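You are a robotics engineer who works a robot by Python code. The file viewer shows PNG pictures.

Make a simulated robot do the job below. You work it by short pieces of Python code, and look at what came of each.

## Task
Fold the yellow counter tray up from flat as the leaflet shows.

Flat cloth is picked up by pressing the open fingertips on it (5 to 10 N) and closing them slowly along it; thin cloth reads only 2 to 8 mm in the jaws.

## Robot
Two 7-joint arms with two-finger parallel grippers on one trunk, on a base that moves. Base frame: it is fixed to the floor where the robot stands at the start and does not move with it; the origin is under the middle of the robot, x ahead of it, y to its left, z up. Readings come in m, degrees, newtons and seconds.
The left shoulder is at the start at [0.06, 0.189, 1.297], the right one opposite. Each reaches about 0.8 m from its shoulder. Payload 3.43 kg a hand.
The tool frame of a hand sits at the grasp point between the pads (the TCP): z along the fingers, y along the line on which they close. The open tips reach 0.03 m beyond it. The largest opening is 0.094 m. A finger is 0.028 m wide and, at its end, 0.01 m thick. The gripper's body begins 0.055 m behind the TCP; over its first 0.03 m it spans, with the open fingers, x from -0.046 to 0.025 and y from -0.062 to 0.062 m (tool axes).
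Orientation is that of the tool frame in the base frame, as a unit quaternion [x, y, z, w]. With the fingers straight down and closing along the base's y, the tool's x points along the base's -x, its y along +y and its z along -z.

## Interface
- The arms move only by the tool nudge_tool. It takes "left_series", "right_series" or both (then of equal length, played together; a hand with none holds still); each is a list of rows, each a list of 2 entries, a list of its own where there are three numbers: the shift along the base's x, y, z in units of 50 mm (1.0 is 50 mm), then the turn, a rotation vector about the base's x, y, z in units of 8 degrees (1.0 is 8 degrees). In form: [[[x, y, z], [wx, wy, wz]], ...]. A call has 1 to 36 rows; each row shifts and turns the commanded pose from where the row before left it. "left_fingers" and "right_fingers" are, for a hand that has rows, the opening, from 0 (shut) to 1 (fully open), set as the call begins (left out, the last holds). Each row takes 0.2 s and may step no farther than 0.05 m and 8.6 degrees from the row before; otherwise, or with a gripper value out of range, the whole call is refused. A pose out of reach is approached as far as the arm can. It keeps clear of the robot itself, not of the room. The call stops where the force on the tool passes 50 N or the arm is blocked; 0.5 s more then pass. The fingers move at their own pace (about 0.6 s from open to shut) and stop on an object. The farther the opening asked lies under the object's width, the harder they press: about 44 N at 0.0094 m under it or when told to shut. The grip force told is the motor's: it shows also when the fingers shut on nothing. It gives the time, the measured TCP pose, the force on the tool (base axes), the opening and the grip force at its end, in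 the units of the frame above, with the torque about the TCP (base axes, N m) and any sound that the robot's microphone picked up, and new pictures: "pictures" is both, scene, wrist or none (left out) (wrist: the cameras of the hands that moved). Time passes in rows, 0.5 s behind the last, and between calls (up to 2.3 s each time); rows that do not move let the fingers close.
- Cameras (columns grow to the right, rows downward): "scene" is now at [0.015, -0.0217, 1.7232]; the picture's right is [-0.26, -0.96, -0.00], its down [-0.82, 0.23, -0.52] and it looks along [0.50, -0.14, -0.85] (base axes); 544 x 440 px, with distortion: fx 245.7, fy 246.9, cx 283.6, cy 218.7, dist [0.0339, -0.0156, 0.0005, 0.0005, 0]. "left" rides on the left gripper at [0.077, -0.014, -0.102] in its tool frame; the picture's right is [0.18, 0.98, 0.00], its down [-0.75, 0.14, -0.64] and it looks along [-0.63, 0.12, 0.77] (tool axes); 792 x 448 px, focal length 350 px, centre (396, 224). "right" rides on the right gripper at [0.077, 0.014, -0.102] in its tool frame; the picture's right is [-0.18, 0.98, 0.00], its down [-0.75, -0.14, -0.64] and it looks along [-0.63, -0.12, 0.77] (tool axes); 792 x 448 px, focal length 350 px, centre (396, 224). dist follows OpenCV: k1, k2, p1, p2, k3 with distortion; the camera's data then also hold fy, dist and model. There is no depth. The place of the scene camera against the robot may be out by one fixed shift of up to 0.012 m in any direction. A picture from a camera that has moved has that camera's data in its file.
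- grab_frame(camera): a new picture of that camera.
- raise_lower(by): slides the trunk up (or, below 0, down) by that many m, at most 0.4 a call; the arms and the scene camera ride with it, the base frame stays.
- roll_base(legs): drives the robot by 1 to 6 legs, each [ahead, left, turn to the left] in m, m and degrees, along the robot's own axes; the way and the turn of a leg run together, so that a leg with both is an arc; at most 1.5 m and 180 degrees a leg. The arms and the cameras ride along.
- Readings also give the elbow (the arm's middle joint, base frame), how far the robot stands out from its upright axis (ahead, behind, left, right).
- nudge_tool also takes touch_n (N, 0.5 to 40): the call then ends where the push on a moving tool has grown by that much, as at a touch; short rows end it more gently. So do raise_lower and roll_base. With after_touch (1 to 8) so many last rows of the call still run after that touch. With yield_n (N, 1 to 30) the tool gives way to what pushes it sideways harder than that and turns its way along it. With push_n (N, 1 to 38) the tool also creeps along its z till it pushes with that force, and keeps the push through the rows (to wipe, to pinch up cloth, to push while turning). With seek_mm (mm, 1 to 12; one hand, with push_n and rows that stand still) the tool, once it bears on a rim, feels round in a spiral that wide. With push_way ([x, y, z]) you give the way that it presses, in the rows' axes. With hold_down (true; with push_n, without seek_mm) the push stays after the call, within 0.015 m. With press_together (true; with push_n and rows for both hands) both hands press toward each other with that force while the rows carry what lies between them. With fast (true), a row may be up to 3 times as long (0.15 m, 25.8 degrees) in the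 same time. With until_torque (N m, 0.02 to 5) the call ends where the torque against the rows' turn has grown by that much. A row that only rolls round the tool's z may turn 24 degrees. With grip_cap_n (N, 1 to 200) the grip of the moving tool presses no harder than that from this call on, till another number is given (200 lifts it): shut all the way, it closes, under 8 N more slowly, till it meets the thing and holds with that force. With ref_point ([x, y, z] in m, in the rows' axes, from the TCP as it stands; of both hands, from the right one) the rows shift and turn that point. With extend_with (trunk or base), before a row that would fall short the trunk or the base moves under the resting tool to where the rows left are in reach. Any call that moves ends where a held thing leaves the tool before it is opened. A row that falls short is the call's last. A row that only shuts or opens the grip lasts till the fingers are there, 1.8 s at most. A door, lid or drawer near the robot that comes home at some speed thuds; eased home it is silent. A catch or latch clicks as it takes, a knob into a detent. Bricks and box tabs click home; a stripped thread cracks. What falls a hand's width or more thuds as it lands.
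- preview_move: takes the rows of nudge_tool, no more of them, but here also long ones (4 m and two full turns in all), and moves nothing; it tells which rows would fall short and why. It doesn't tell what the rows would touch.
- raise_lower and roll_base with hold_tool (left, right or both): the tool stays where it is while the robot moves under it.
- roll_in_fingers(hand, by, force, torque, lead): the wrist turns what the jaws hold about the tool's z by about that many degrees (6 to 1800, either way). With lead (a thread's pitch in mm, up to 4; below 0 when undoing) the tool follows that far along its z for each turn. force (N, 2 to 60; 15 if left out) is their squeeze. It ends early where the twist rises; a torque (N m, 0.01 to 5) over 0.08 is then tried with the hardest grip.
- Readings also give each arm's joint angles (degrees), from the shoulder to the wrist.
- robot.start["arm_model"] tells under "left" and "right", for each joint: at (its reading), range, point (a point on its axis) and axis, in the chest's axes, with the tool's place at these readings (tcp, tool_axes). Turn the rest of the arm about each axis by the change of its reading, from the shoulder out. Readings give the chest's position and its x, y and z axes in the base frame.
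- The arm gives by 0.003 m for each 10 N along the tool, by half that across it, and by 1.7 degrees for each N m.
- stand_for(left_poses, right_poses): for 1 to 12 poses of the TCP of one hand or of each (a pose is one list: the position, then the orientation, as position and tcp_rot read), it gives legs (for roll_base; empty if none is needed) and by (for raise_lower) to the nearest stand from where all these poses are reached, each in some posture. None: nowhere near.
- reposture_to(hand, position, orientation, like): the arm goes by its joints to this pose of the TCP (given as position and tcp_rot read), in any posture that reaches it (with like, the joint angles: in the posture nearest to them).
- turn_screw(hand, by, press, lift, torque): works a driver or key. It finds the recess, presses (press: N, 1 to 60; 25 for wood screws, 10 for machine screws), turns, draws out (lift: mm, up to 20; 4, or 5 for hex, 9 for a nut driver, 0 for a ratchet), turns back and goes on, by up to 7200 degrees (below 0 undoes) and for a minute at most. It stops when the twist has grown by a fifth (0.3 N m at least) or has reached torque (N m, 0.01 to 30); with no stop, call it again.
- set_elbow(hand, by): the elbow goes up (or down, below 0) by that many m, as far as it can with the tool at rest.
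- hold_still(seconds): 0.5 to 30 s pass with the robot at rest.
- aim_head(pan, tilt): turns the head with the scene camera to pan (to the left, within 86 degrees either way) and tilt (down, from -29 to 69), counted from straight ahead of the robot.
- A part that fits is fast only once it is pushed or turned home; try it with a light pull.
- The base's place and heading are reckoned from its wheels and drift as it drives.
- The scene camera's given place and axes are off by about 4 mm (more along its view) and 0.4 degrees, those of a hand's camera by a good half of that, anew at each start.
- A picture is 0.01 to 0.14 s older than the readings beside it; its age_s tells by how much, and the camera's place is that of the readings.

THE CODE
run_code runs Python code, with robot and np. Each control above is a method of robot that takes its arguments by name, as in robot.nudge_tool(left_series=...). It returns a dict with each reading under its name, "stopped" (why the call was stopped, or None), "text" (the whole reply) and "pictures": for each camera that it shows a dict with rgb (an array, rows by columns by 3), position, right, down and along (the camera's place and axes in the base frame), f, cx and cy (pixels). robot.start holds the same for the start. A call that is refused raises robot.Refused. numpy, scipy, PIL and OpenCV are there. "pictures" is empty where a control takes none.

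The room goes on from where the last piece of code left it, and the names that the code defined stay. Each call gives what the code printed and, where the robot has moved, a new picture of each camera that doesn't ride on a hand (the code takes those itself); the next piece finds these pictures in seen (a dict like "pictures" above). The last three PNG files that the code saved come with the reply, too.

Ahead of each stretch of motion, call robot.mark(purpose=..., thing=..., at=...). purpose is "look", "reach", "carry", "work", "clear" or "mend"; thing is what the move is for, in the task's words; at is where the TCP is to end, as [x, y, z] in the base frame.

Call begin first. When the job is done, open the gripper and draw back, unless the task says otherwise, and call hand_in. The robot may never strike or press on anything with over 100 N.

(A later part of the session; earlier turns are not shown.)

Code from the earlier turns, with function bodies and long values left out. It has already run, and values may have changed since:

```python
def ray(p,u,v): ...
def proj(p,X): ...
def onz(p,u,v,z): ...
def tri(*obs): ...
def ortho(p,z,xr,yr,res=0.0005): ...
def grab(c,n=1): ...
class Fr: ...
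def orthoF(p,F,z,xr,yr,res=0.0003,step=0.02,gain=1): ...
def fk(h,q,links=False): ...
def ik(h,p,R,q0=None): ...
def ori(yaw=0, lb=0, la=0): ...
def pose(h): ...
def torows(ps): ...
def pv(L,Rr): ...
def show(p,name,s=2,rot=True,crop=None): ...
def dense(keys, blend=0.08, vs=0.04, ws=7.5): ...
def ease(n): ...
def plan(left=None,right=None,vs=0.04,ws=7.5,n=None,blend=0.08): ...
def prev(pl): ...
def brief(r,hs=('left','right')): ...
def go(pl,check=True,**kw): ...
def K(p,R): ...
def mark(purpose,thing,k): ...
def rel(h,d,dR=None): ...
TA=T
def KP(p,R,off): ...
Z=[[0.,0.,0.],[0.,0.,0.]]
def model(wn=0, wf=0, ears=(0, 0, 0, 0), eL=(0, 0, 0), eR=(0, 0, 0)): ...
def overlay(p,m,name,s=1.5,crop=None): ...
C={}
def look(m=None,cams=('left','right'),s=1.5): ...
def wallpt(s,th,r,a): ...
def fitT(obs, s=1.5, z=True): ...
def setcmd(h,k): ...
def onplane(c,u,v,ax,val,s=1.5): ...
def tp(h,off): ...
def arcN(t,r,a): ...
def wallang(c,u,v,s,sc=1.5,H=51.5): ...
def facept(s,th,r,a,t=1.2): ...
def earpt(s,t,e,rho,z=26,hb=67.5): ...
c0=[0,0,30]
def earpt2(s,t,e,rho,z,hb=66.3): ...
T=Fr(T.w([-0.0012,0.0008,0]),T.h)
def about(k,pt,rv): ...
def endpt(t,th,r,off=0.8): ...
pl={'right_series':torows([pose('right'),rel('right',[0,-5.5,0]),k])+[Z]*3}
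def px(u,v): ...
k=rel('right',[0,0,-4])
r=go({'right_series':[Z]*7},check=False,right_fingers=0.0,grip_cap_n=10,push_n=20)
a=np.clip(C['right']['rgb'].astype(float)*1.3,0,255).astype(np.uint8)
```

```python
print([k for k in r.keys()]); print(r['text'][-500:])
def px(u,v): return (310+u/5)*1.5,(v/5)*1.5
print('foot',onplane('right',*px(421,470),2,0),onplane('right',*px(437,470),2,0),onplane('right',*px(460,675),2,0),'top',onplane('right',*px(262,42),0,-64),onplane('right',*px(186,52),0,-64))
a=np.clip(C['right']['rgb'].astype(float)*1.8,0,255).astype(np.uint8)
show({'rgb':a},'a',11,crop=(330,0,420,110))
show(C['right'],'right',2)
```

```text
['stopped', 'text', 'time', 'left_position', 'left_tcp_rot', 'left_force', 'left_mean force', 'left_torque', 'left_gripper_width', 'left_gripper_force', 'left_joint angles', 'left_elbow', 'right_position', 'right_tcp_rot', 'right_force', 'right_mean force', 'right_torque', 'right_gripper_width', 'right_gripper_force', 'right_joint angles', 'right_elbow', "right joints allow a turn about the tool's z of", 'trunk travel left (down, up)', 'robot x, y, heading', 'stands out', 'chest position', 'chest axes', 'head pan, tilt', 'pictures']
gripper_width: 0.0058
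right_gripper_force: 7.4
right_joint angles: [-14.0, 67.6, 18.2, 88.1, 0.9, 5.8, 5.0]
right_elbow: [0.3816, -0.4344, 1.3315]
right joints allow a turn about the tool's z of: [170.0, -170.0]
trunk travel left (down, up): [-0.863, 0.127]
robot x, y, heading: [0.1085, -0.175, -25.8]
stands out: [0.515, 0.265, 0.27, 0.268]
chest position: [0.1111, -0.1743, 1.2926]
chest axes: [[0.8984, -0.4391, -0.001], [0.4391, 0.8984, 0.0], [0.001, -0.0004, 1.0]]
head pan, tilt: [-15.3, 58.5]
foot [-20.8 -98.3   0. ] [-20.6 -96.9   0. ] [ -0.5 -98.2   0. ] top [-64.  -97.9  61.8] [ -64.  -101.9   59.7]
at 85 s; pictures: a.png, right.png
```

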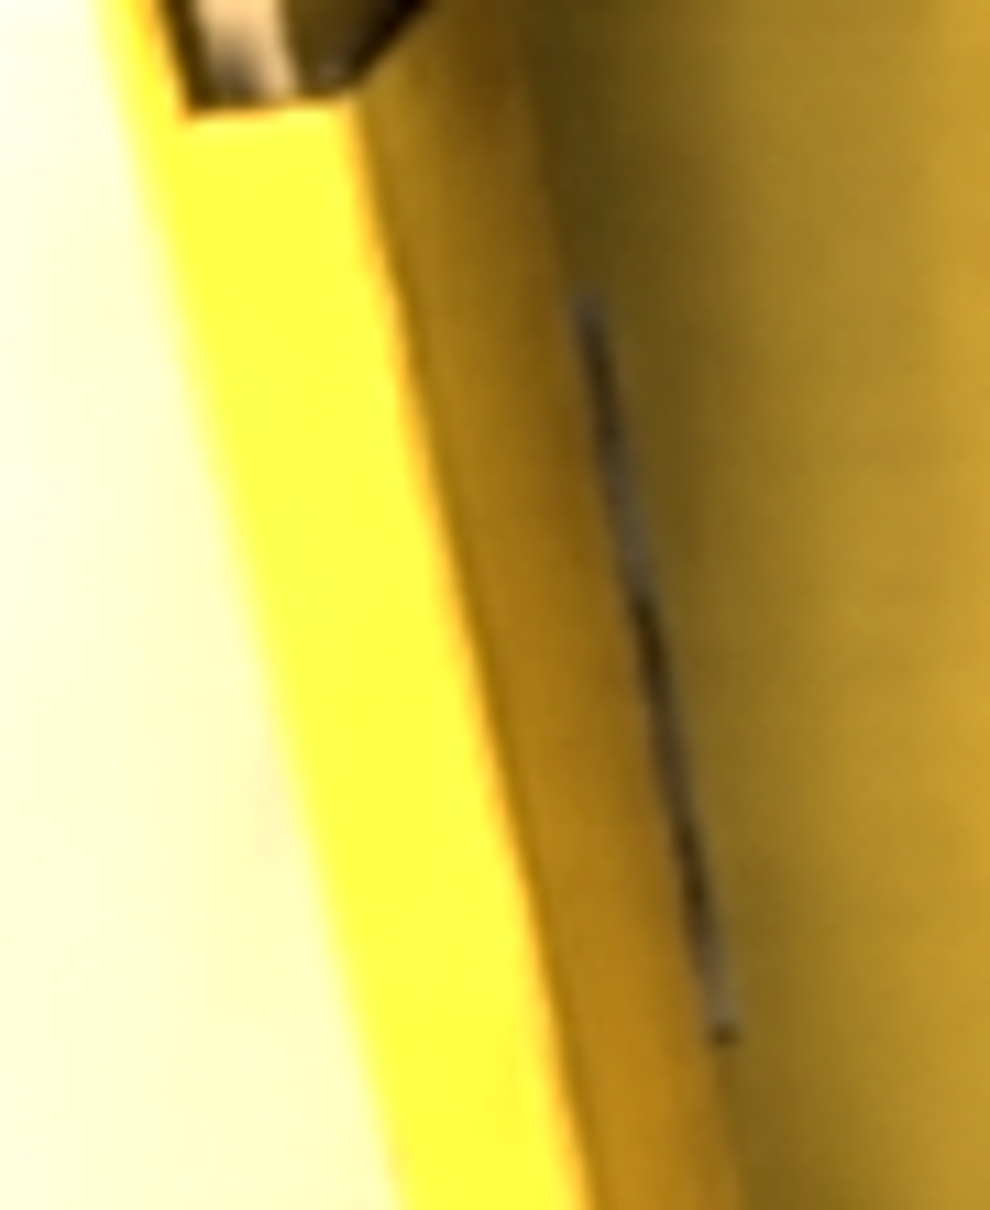

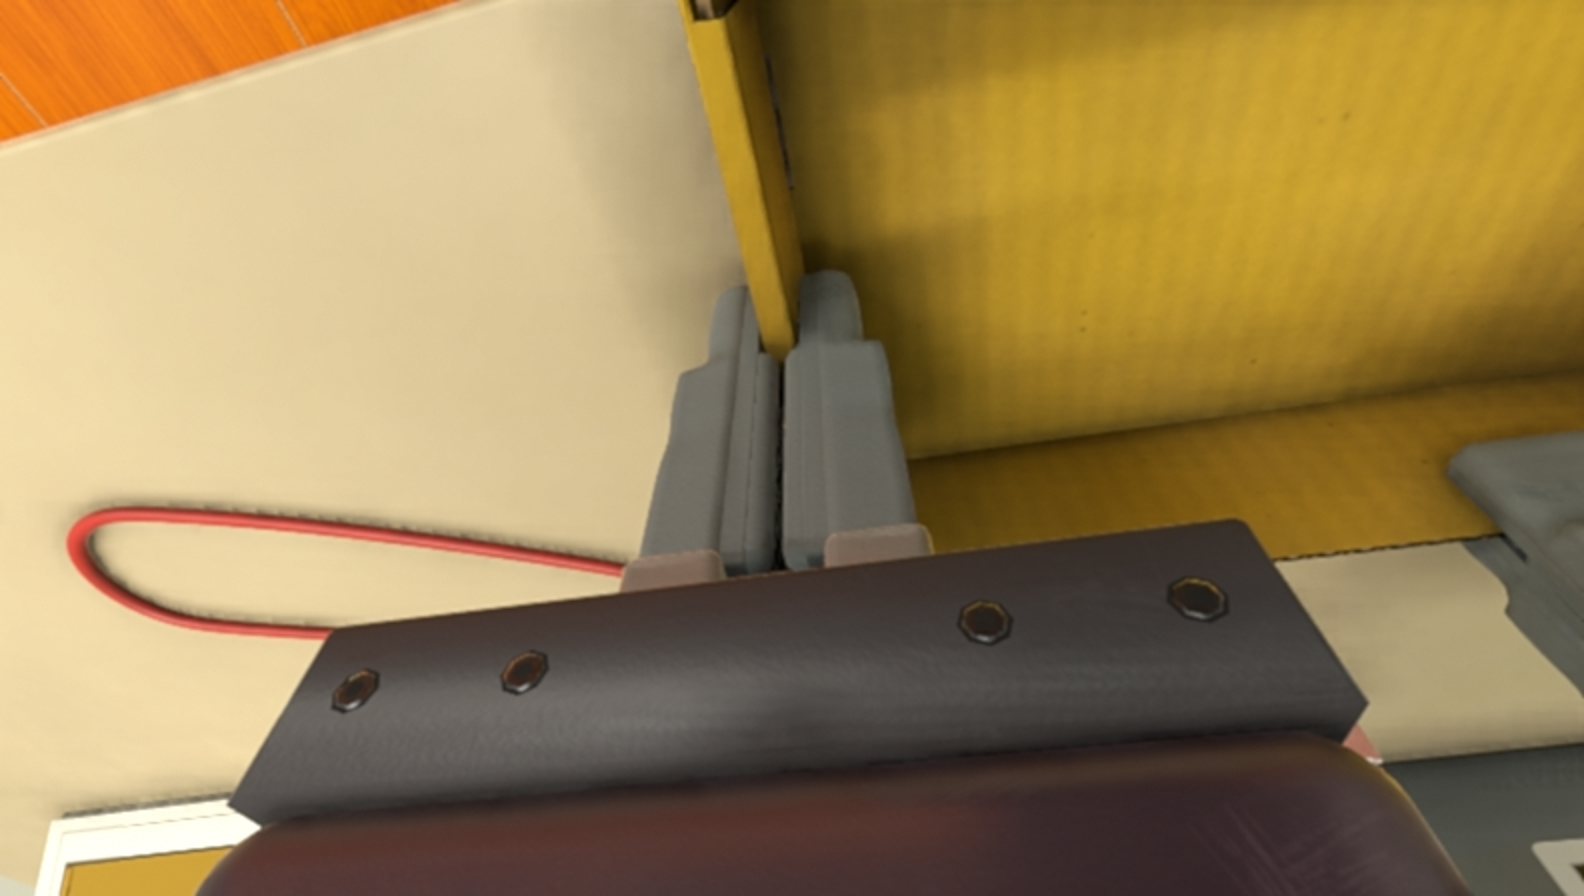

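```python
kr0=pose('right'); k=about(kr0,[0,-103,42],[-6,0,0]); mark('work','right inner wall of the yellow counter tray',k)
pl=plan(right=[k],n=3); pl['right_series']+=[Z]*3
r=go(pl,right_fingers=0.0,grip_cap_n=14,push_n=18)
def zoomR():
    C['right']=grab('right',4); a=np.clip(C['right']['rgb'].astype(float)*1.3,0,255).astype(np.uint8)
    show({'rgb':a},'a',5,crop=(300,0,520,190))
zoomR()
```

```text
t 86.5 stopped: None
  left tcp [64.5 61.8 61.7] z [-0.001  0.013 -1.   ] y [ 1.     0.006 -0.001] F [ 0.1  0.7 -3.4] M [0.25 0.02 0.09] w 0.0008 44.2 q [-16.  71.  16.  76.  -2.  17. -64.]
  right tcp [   1.  -100.9   57.2] z [ 0.001 -0.091 -0.996] y [-0.006  0.996 -0.091] F [ 0.1 -4.  19.2] M [ 0.24 -0.   -0.01] w 0.0074 13.8 q [-17.  64.  27.  81. -30.  10.  39.]
  > right joints allow a turn about the tool's z of: [150.0, -230.0]
at 87 s; pictures: scene, a.png
```

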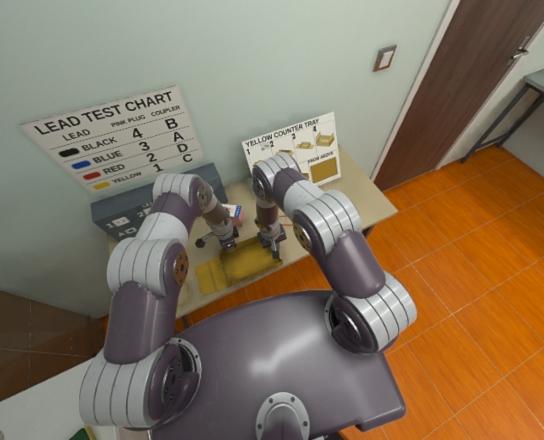

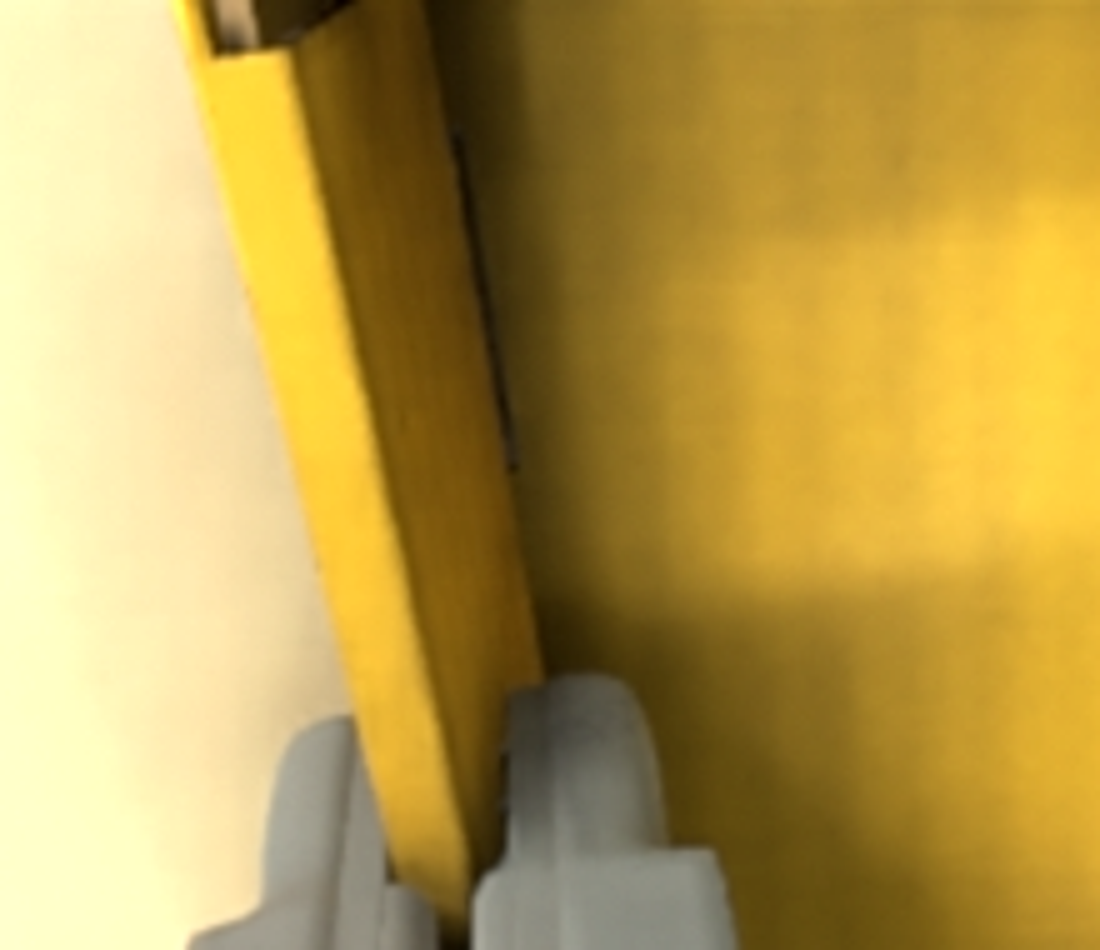

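```python
k=KP([1,-102.5,33],ori(0),c0); mark('work','right inner wall of the yellow counter tray',k)
pl=plan(right=[k],n=2); pl['right_series']+=[Z]*2
r=go(pl,right_fingers=0.24)
zoomR()
look(model(84,90,(80,90,88,90),eR=(90,90,90)),('left','scene'))
```

```text
t 88.1 stopped: None
  left tcp [66.6 61.1 63. ] z [ 0.001  0.002 -1.   ] y [1.    0.006 0.001] F [-0.  -1.9  0. ] M [-0.03  0.04  0.07] w 0.0008 44.0 q [-16.  70.  17.  77.  -1.  16. -65.]
  right tcp [  -0.2 -103.5   55.8] z [-0.001 -0.008 -1.   ] y [ 0.004  1.    -0.008] F [-0.1  0.4 -0.8] M [0.06 0.01 0.04] w 0.0226 1.1 q [-14.  69.  15.  90.  -6.   5.  12.]
  > right joints allow a turn about the tool's z of: [160.0, -190.0]
at 88 s; pictures: scene, a.png, left.png, scene.png
```

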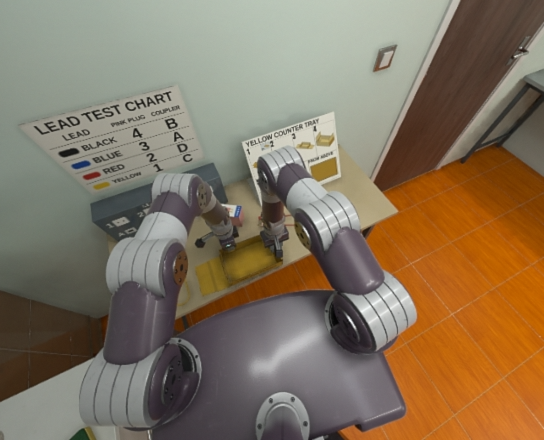

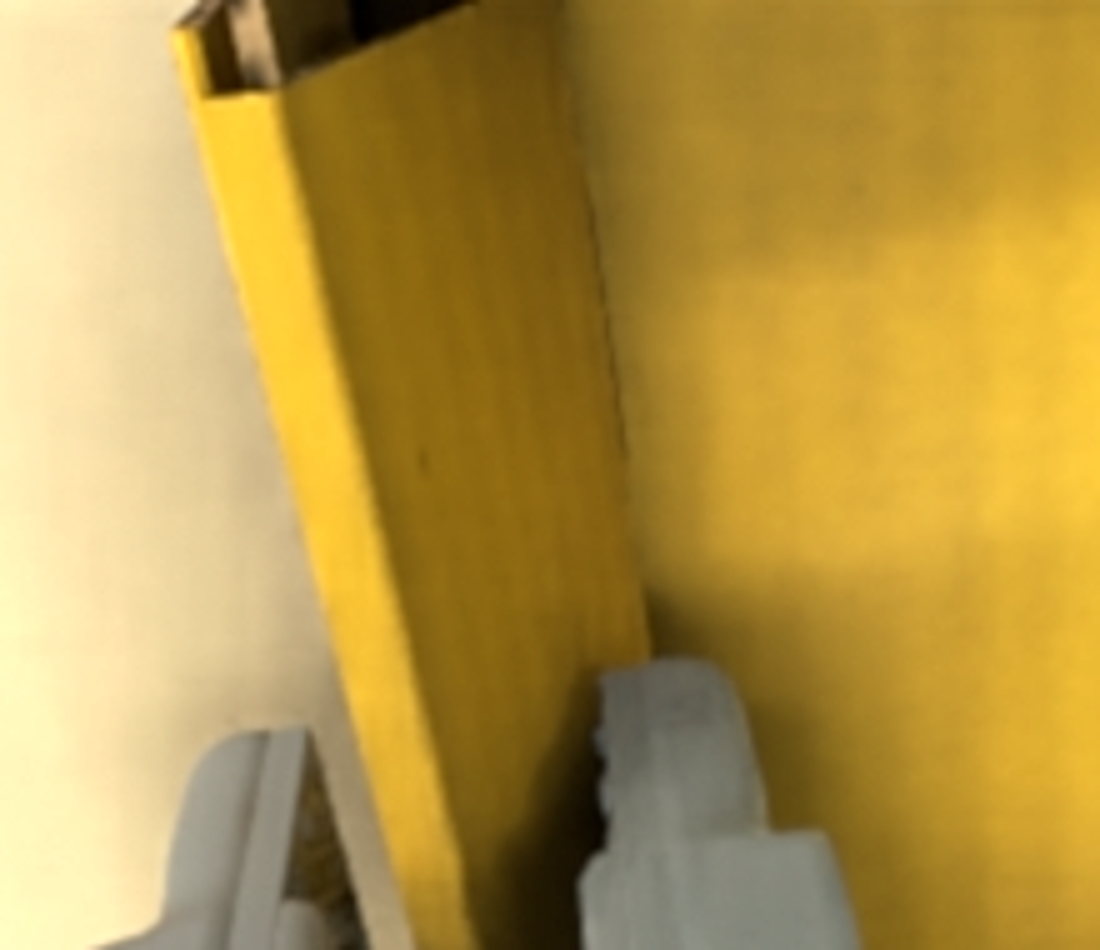

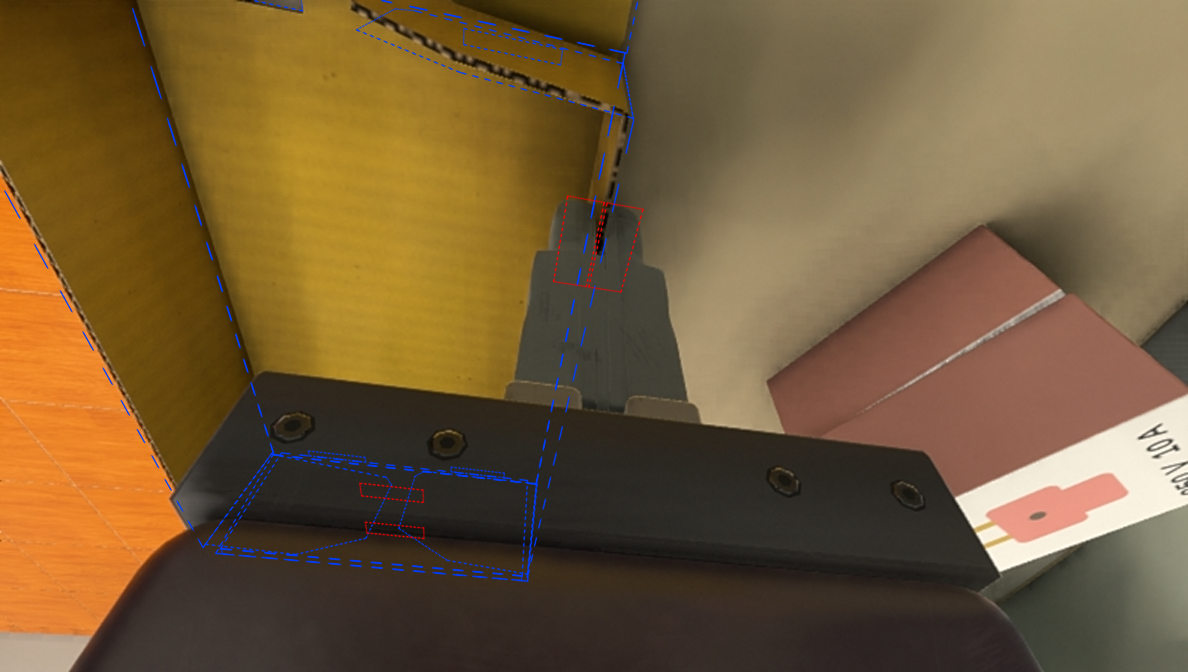

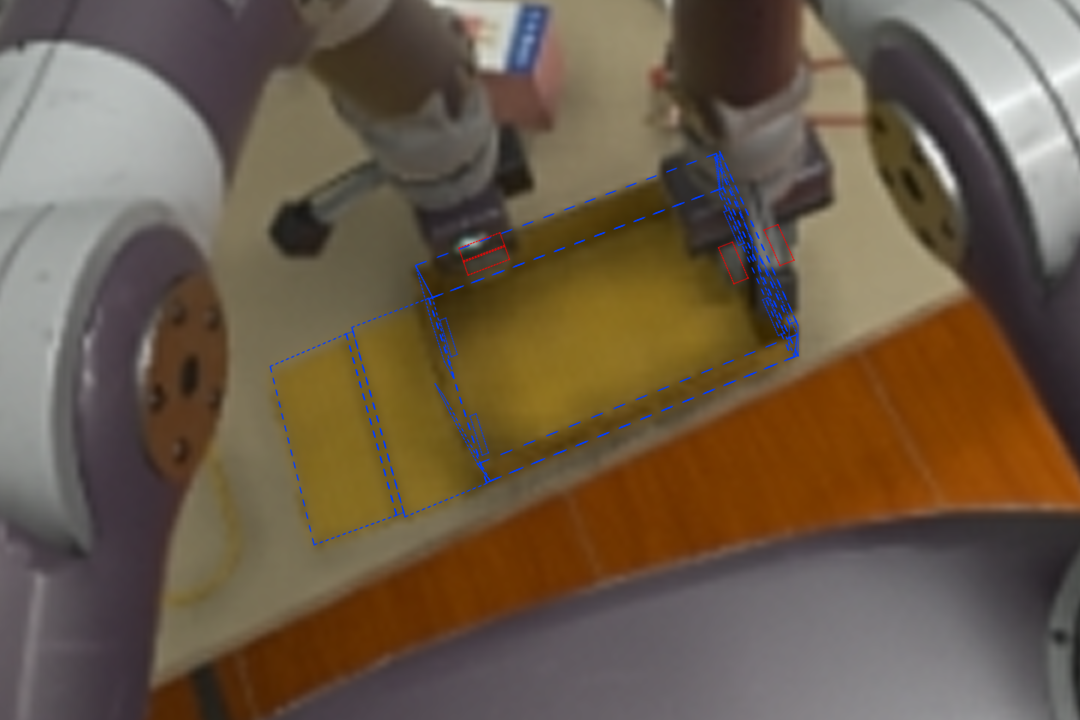

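```python
k=KP([0.5,-103.5,31.5],ori(0),c0); mark('work','right inner wall of the yellow counter tray',KP([0.5,-103.5,26],ori(0),c0))
r=go(plan(right=[k],n=1))
r=go({'right_series':[Z]*12},check=False,right_fingers=0.0,grip_cap_n=9,push_n=33)
zoomR()
```

```text
t 88.8 stopped: None
  left tcp [66.5 61.1 63. ] z [ 0.001  0.002 -1.   ] y [1.    0.006 0.001] F [-0.5 -0.7 -0.6] M [-0.01  0.06  0.11] w 0.0008 43.9 q [-16.  70.  17.  77.  -0.  16. -65.]
  right tcp [   0.6 -102.7   61. ] z [-0.002 -0.002 -1.   ] y [ 0.     1.    -0.002] F [0.7 1.9 0.1] M [ 0.02 -0.03  0.01] w 0.0226 0.4 q [-14.  69.  14.  91.  -1.   5.   8.]
  > right joints allow a turn about the tool's z of: [160.0, -180.0]
t 93.1 stopped: None
  left tcp [65.  60.5 63.1] z [ 0.002  0.013 -1.   ] y [1.    0.013 0.002] F [ 1.6 -3.6 -3.8] M [ 0.4  -0.03  0.23] w 0.0008 44.0 q [-16.  71.  16.  76.  -3.  17. -62.]
  right tcp [   0.8 -103.3   55.2] z [ 0.  0. -1.] y [-0.01  1.    0.  ] F [-4.9  0.7 33.4] M [-0.01  0.05  0.08] w 0.0059 10.2 q [-14.  70.  14.  90.   0.   6.   5.]
  > right joints allow a turn about the tool's z of: [160.0, -180.0]
  > heard: click, click
at 93 s; pictures: scene, a.png
```

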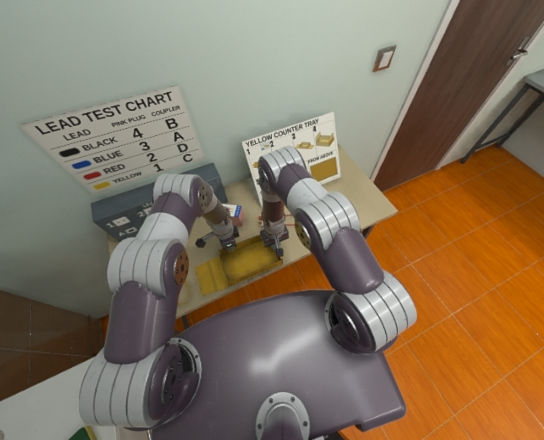

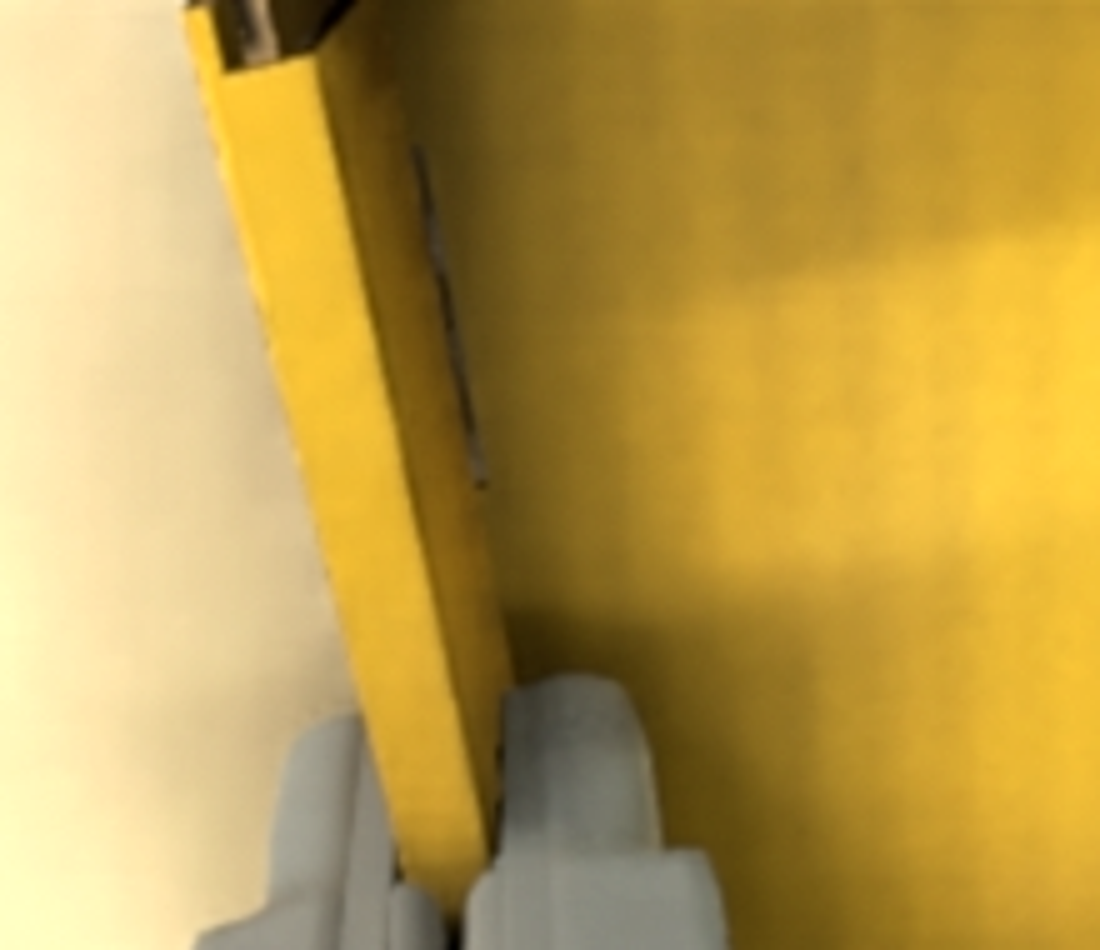

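```python
print('yellow cable in T',(T.l(TA.w([[-0.08,0.098,0],[-0.04,0.106,0],[0,0.114,0]]))*1000).round())
kr=rel('right',[0,0,11]); kl=KP([62,72,72],ori(-84,0,2),c0)
pl=plan(left=[KP([67,62,56],ori(-90),c0),kl],right=[kr],n=3)
pl['left_series']=[Z]+pl['left_series']; pl['right_series']+=[Z]
mark('clear','far long wall of the yellow counter tray',kl)
r=go(pl,left_fingers=0.3,right_fingers=0.0,grip_cap_n=30)
look(model(85,85,(80,90,88,90),eR=(90,90,90)),('left','right','scene'))
```

```text
yellow cable in T [[-31. 251.  -1.]
 [ 10. 254.  -1.]
 [ 50. 256.  -1.]]
t 95.3 stopped: None
  left tcp [ 64.2  73.6 102.6] z [ 0.002 -0.044 -0.999] y [ 0.996  0.094 -0.002] F [-0.4 -0.3  0.1] M [ 0.01 -0.02  0.  ] w 0.0287 0.1 q [-14.  61.  19.  84.   9.  14. -72.]
  right tcp [  -0.1 -102.5   55.8] z [ 0.002  0.    -1.   ] y [0. 1. 0.] F [ 0.6 -0.6  2. ] M [-0.   0.1  0. ] w 0.0061 25.0 q [-14.  70.  14.  90.  -1.   5.   7.]
  > left joints allow a turn about the tool's z of: [100.0, -240.0]
  > right joints allow a turn about the tool's z of: [160.0, -180.0]
at 95 s; pictures: scene, left.png, right.png, scene.png
```

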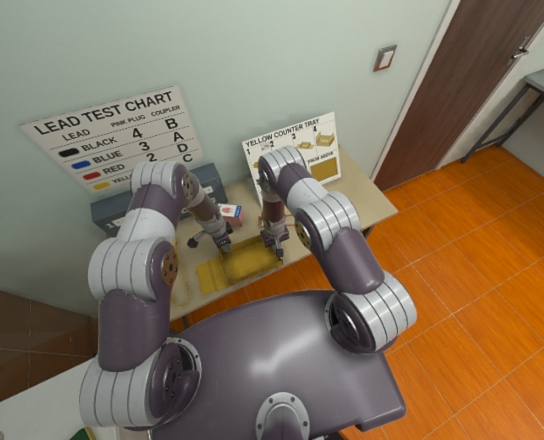

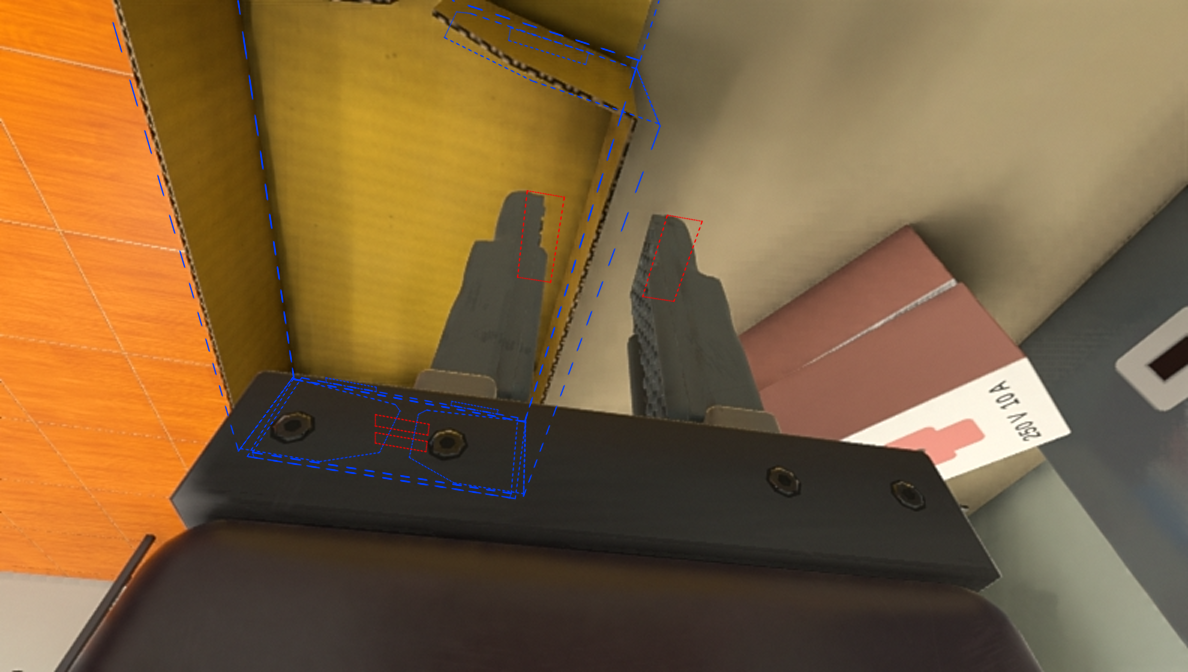

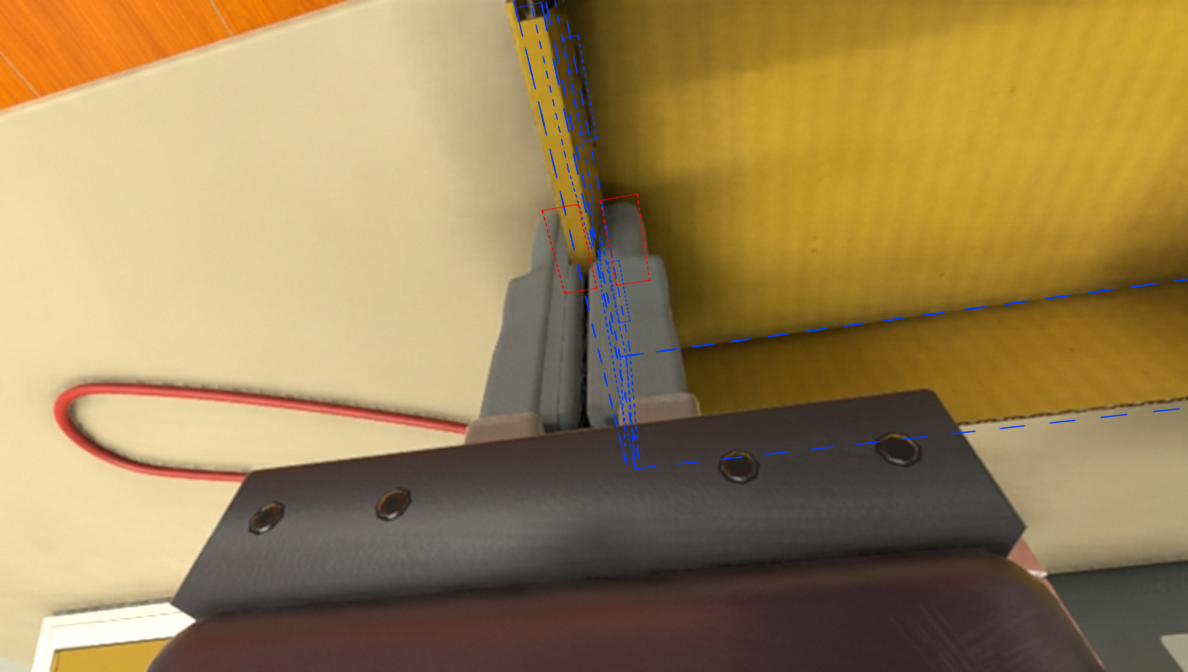

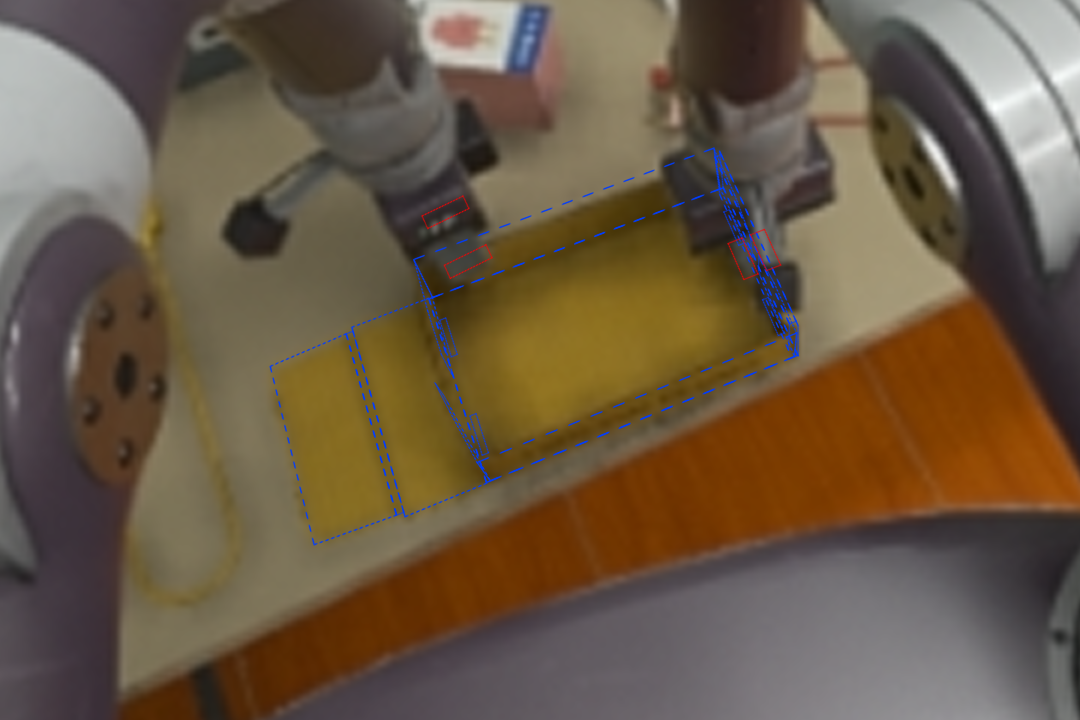

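```python
Rs=ori(0,0,34)
kl=KP([0,231,10],Rs,c0)
kr0=rel('right',[0,0,0.5])
kr=about(kr0,[0,-107,-1.5],[6.3,0,0])
pl=plan(left=[KP([40,130,72],ori(-62,0,12),c0),KP([4,231,44],ori(-16,0,30),c0),kl],vs=0.03,ws=8.2,blend=0.03)
n=len(pl['left_series']); print(n)
pl['right_series']=[Z]*(n-3)+plan(right=[kr],n=3)['right_series']
mark('reach','left end wall of the yellow counter tray',kl)
r=go(pl,left_fingers=0.0)
look(None,('left','right','scene'))
```

```text
13
t 98.9 stopped: None
  left tcp [ -0.1 247.6  34.4] z [ 0.    -0.56  -0.829] y [ 0.002  0.829 -0.56 ] F [ 0.1 -0.3  0.6] M [-0.01 -0.01  0.02] w 0.0 34.0 q [ 30.  67.  40.  70.  63.  36. -84.]
  right tcp [   1.7 -108.2   55.8] z [ 0.005  0.106 -0.994] y [-0.002  0.994  0.106] F [-0.1  0.5  1.5] M [ 0.02  0.08 -0.02] w 0.006 23.6 q [ -9.  63.  28.  82.  44.   9. -42.]
  > left joints allow a turn about the tool's z of: [100.0, -260.0]
  > right joints allow a turn about the tool's z of: [230.0, -160.0]
at 99 s; pictures: scene, left.png, right.png, scene.png
```

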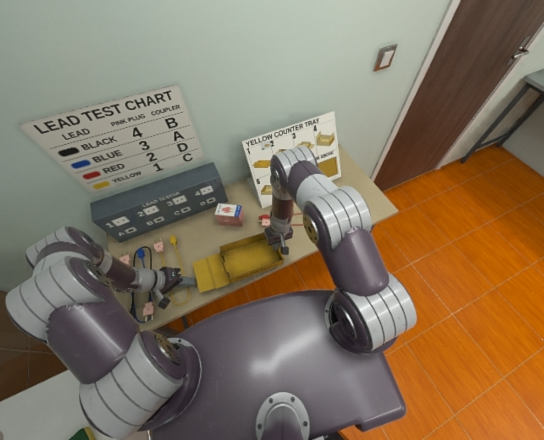

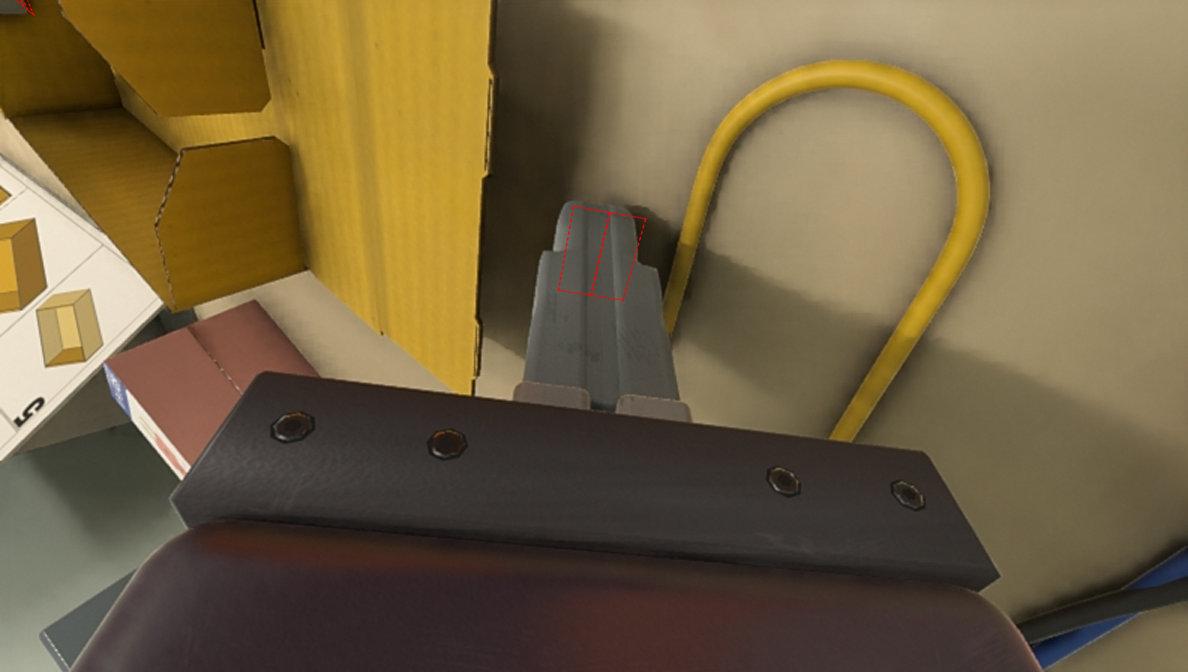

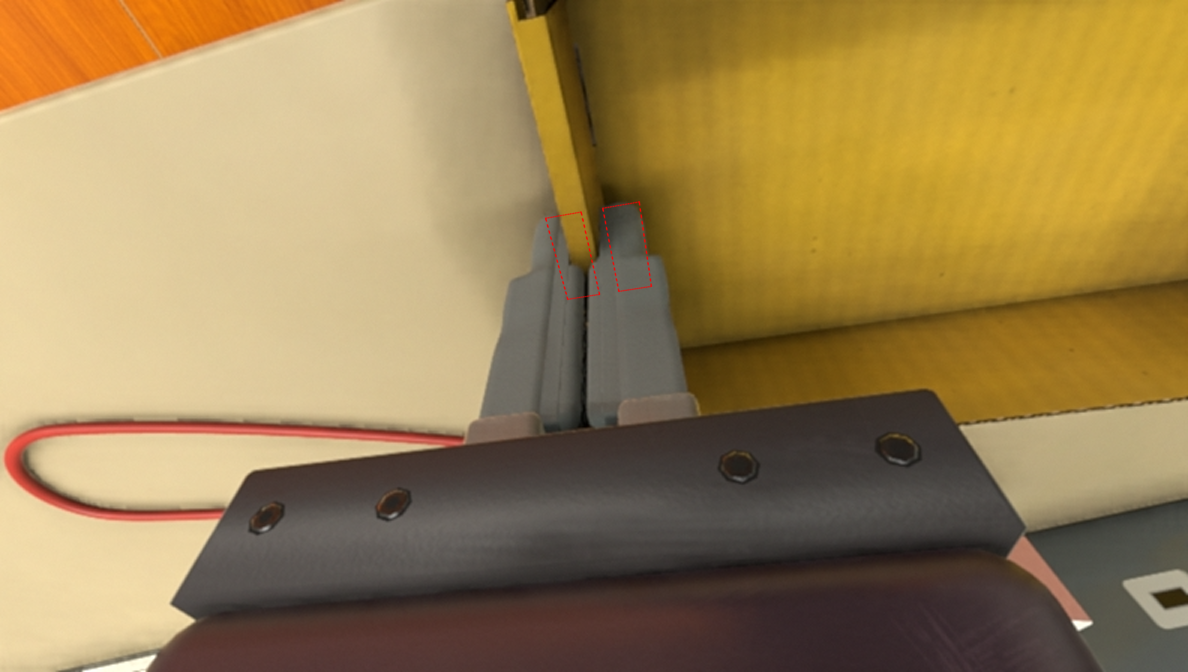

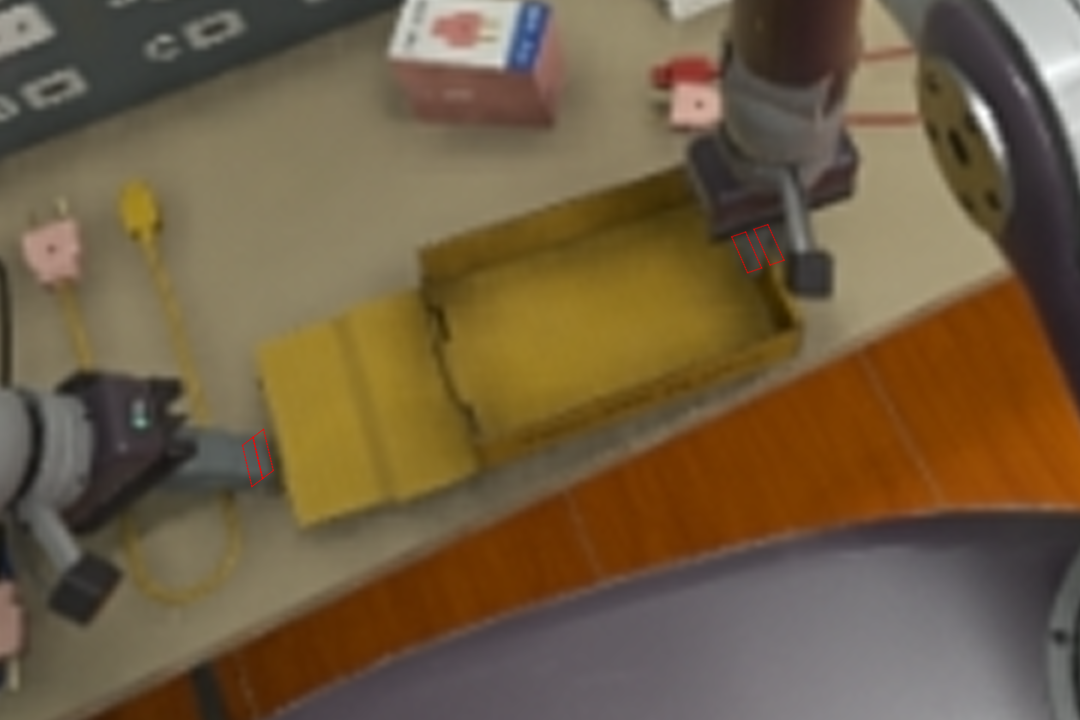

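```python
e=onplane('left',480,250,1,211); print(e,onplane('left',484,177,0,-23),onplane('left',308,269,0,67))
assert 28<e[2]<40
setcmd('right',kr)
ks=[KP([0,222,e[2]-3],Rs,[0,-10,13]),KP([0,211.5,e[2]-1],Rs,[0,-10,13])]
ks+=[KP(endpt(1,th,rr),Rs,[0,-10,30-d]) for th,rr,d in((20,109.5,17),(25,108.3,17),(34,107.5,17),(45,107,17),(56,107,17))]
ks+=[KP(endpt(1,th,rr),Rs,[0,-9.5,28]) for th,rr in((68,89),(78,85),(84,82))]
krs=[about(kr0,[0,-107,-1.5],[x,0,0]) for x in(6.3,6.3,6.3,3,0,0,0,0,0,0,0)]
mark('work','left end wall of the yellow counter tray',ks[-1])
r=go({'left_series':torows([pose('left')]+ks),'right_series':torows(krs)})
look(model(90,90,(88,90,88,90),eR=(90,90,90),eL=(84,0,0)),('left','right','scene'))
```

```text
[ -3.8 211.   38.1] [-23.  209.9  36.9] [67.  99.4 22.4]
t 101.3 stopped: None
  left tcp [ -0.2 136.  100.1] z [ 0.    -0.56  -0.829] y [ 0.002  0.829 -0.56 ] F [-0.3  0.1  0.6] M [-0.02  0.02 -0.01] w 0.0 34.6 q [ 11.  50.  46.  82.  85.  34. -88.]
  right tcp [  -0.5 -104.3   55.7] z [ 0.    -0.002 -1.   ] y [-0.002  1.    -0.002] F [-0.1 -1.4  2. ] M [-0.03 -0.01 -0.01] w 0.006 23.8 q [-14.  74.   6.  96.  -2.   4.   8.]
  > left joints allow a turn about the tool's z of: [110.0, -270.0]
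  > right joints allow a turn about the tool's z of: [170.0, -180.0]
at 101 s; pictures: scene, left.png, right.png, scene.png
```

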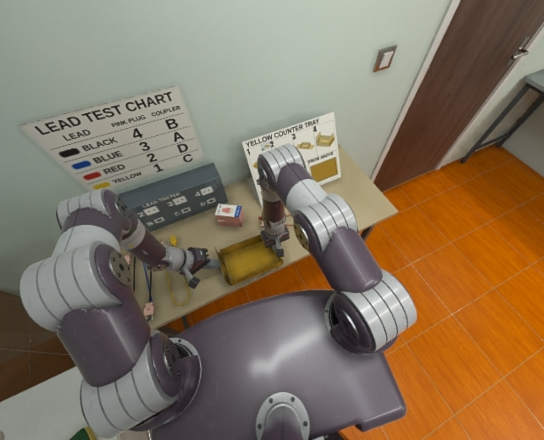

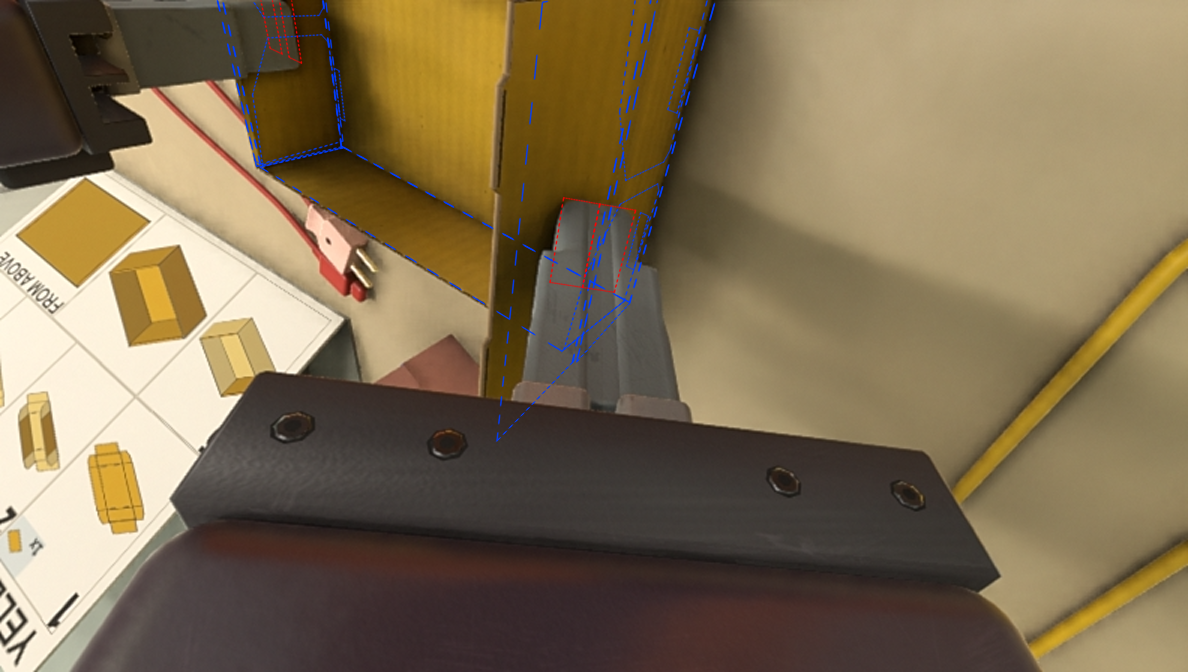

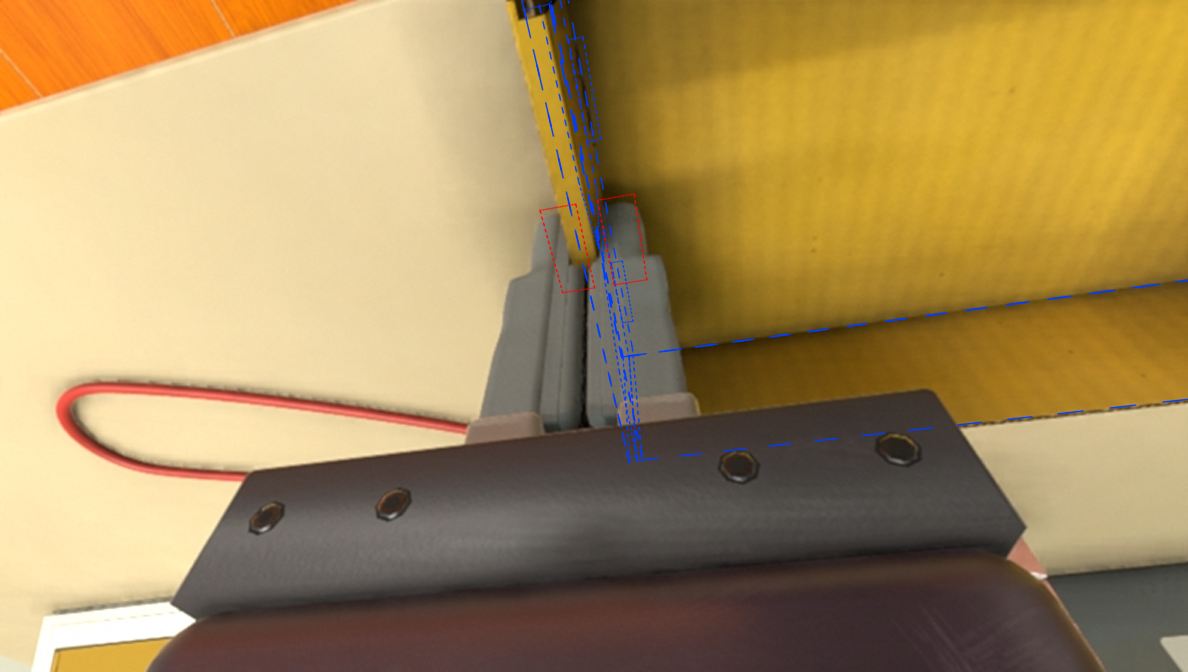

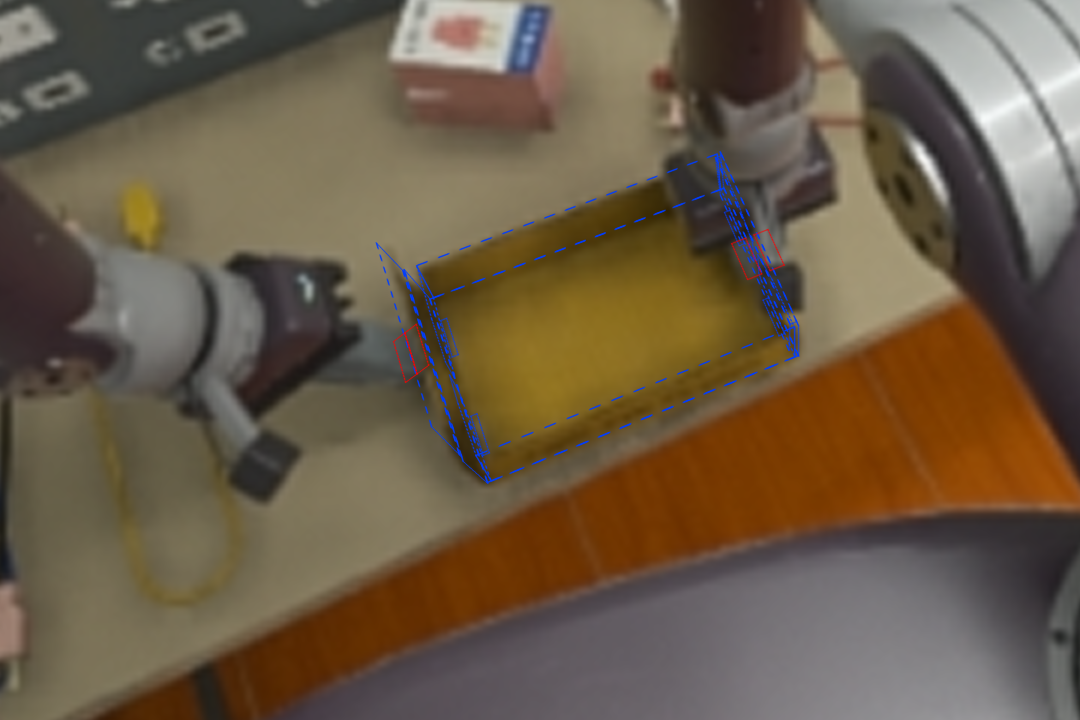

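```python
Pl=[0,-22.5,28]; Al=[0,14.5,30]
ks=[KP([0,97,86],ori(0,0,34),Pl),KP([0,86,80],ori(0,0,31),Pl),KP([0,77.5,71],ori(0,0,27),Pl),KP([0,107,47],ori(0,0,24),Al),KP([0,106.8,43],ori(0,0,20),Al)]
ks+=[KP([0,106.3,z],ori(0,0,l),Al) for z,l in((39,14),(35,7),(32.5,2),(32,0))]
mark('work','left inner wall of the yellow counter tray',ks[-1])
r=go({'left_series':torows([pose('left')]+ks)},left_fingers=0.28)
print(tp('left',Al))
look(model(90,90,(90,90,90,90),eR=(90,90,90),eL=(90,70,65)),('left','scene'))
```

```text
t 103.8 stopped: None
  left tcp [ 1.1 92.6 61. ] z [ 0.    -0.002 -1.   ] y [-0.004  1.    -0.002] F [-1.8 -0.5  1.2] M [-0.    0.04 -0.05] w 0.0261 0.9 q [-16.  70.  11.  99.  87.   0. -63.]
  right tcp [  -0.6 -104.7   55.7] z [ 0.003 -0.004 -1.   ] y [ 0.     1.    -0.004] F [-0.6 -0.4  1.1] M [ 0.01 -0.1  -0.02] w 0.006 23.8 q [-14.  74.   6.  96.  -1.   4.   7.]
  > left joints allow a turn about the tool's z of: [360.0, -310.0]
[  1.  107.1  31. ]
at 104 s; pictures: scene, left.png, scene.png
```

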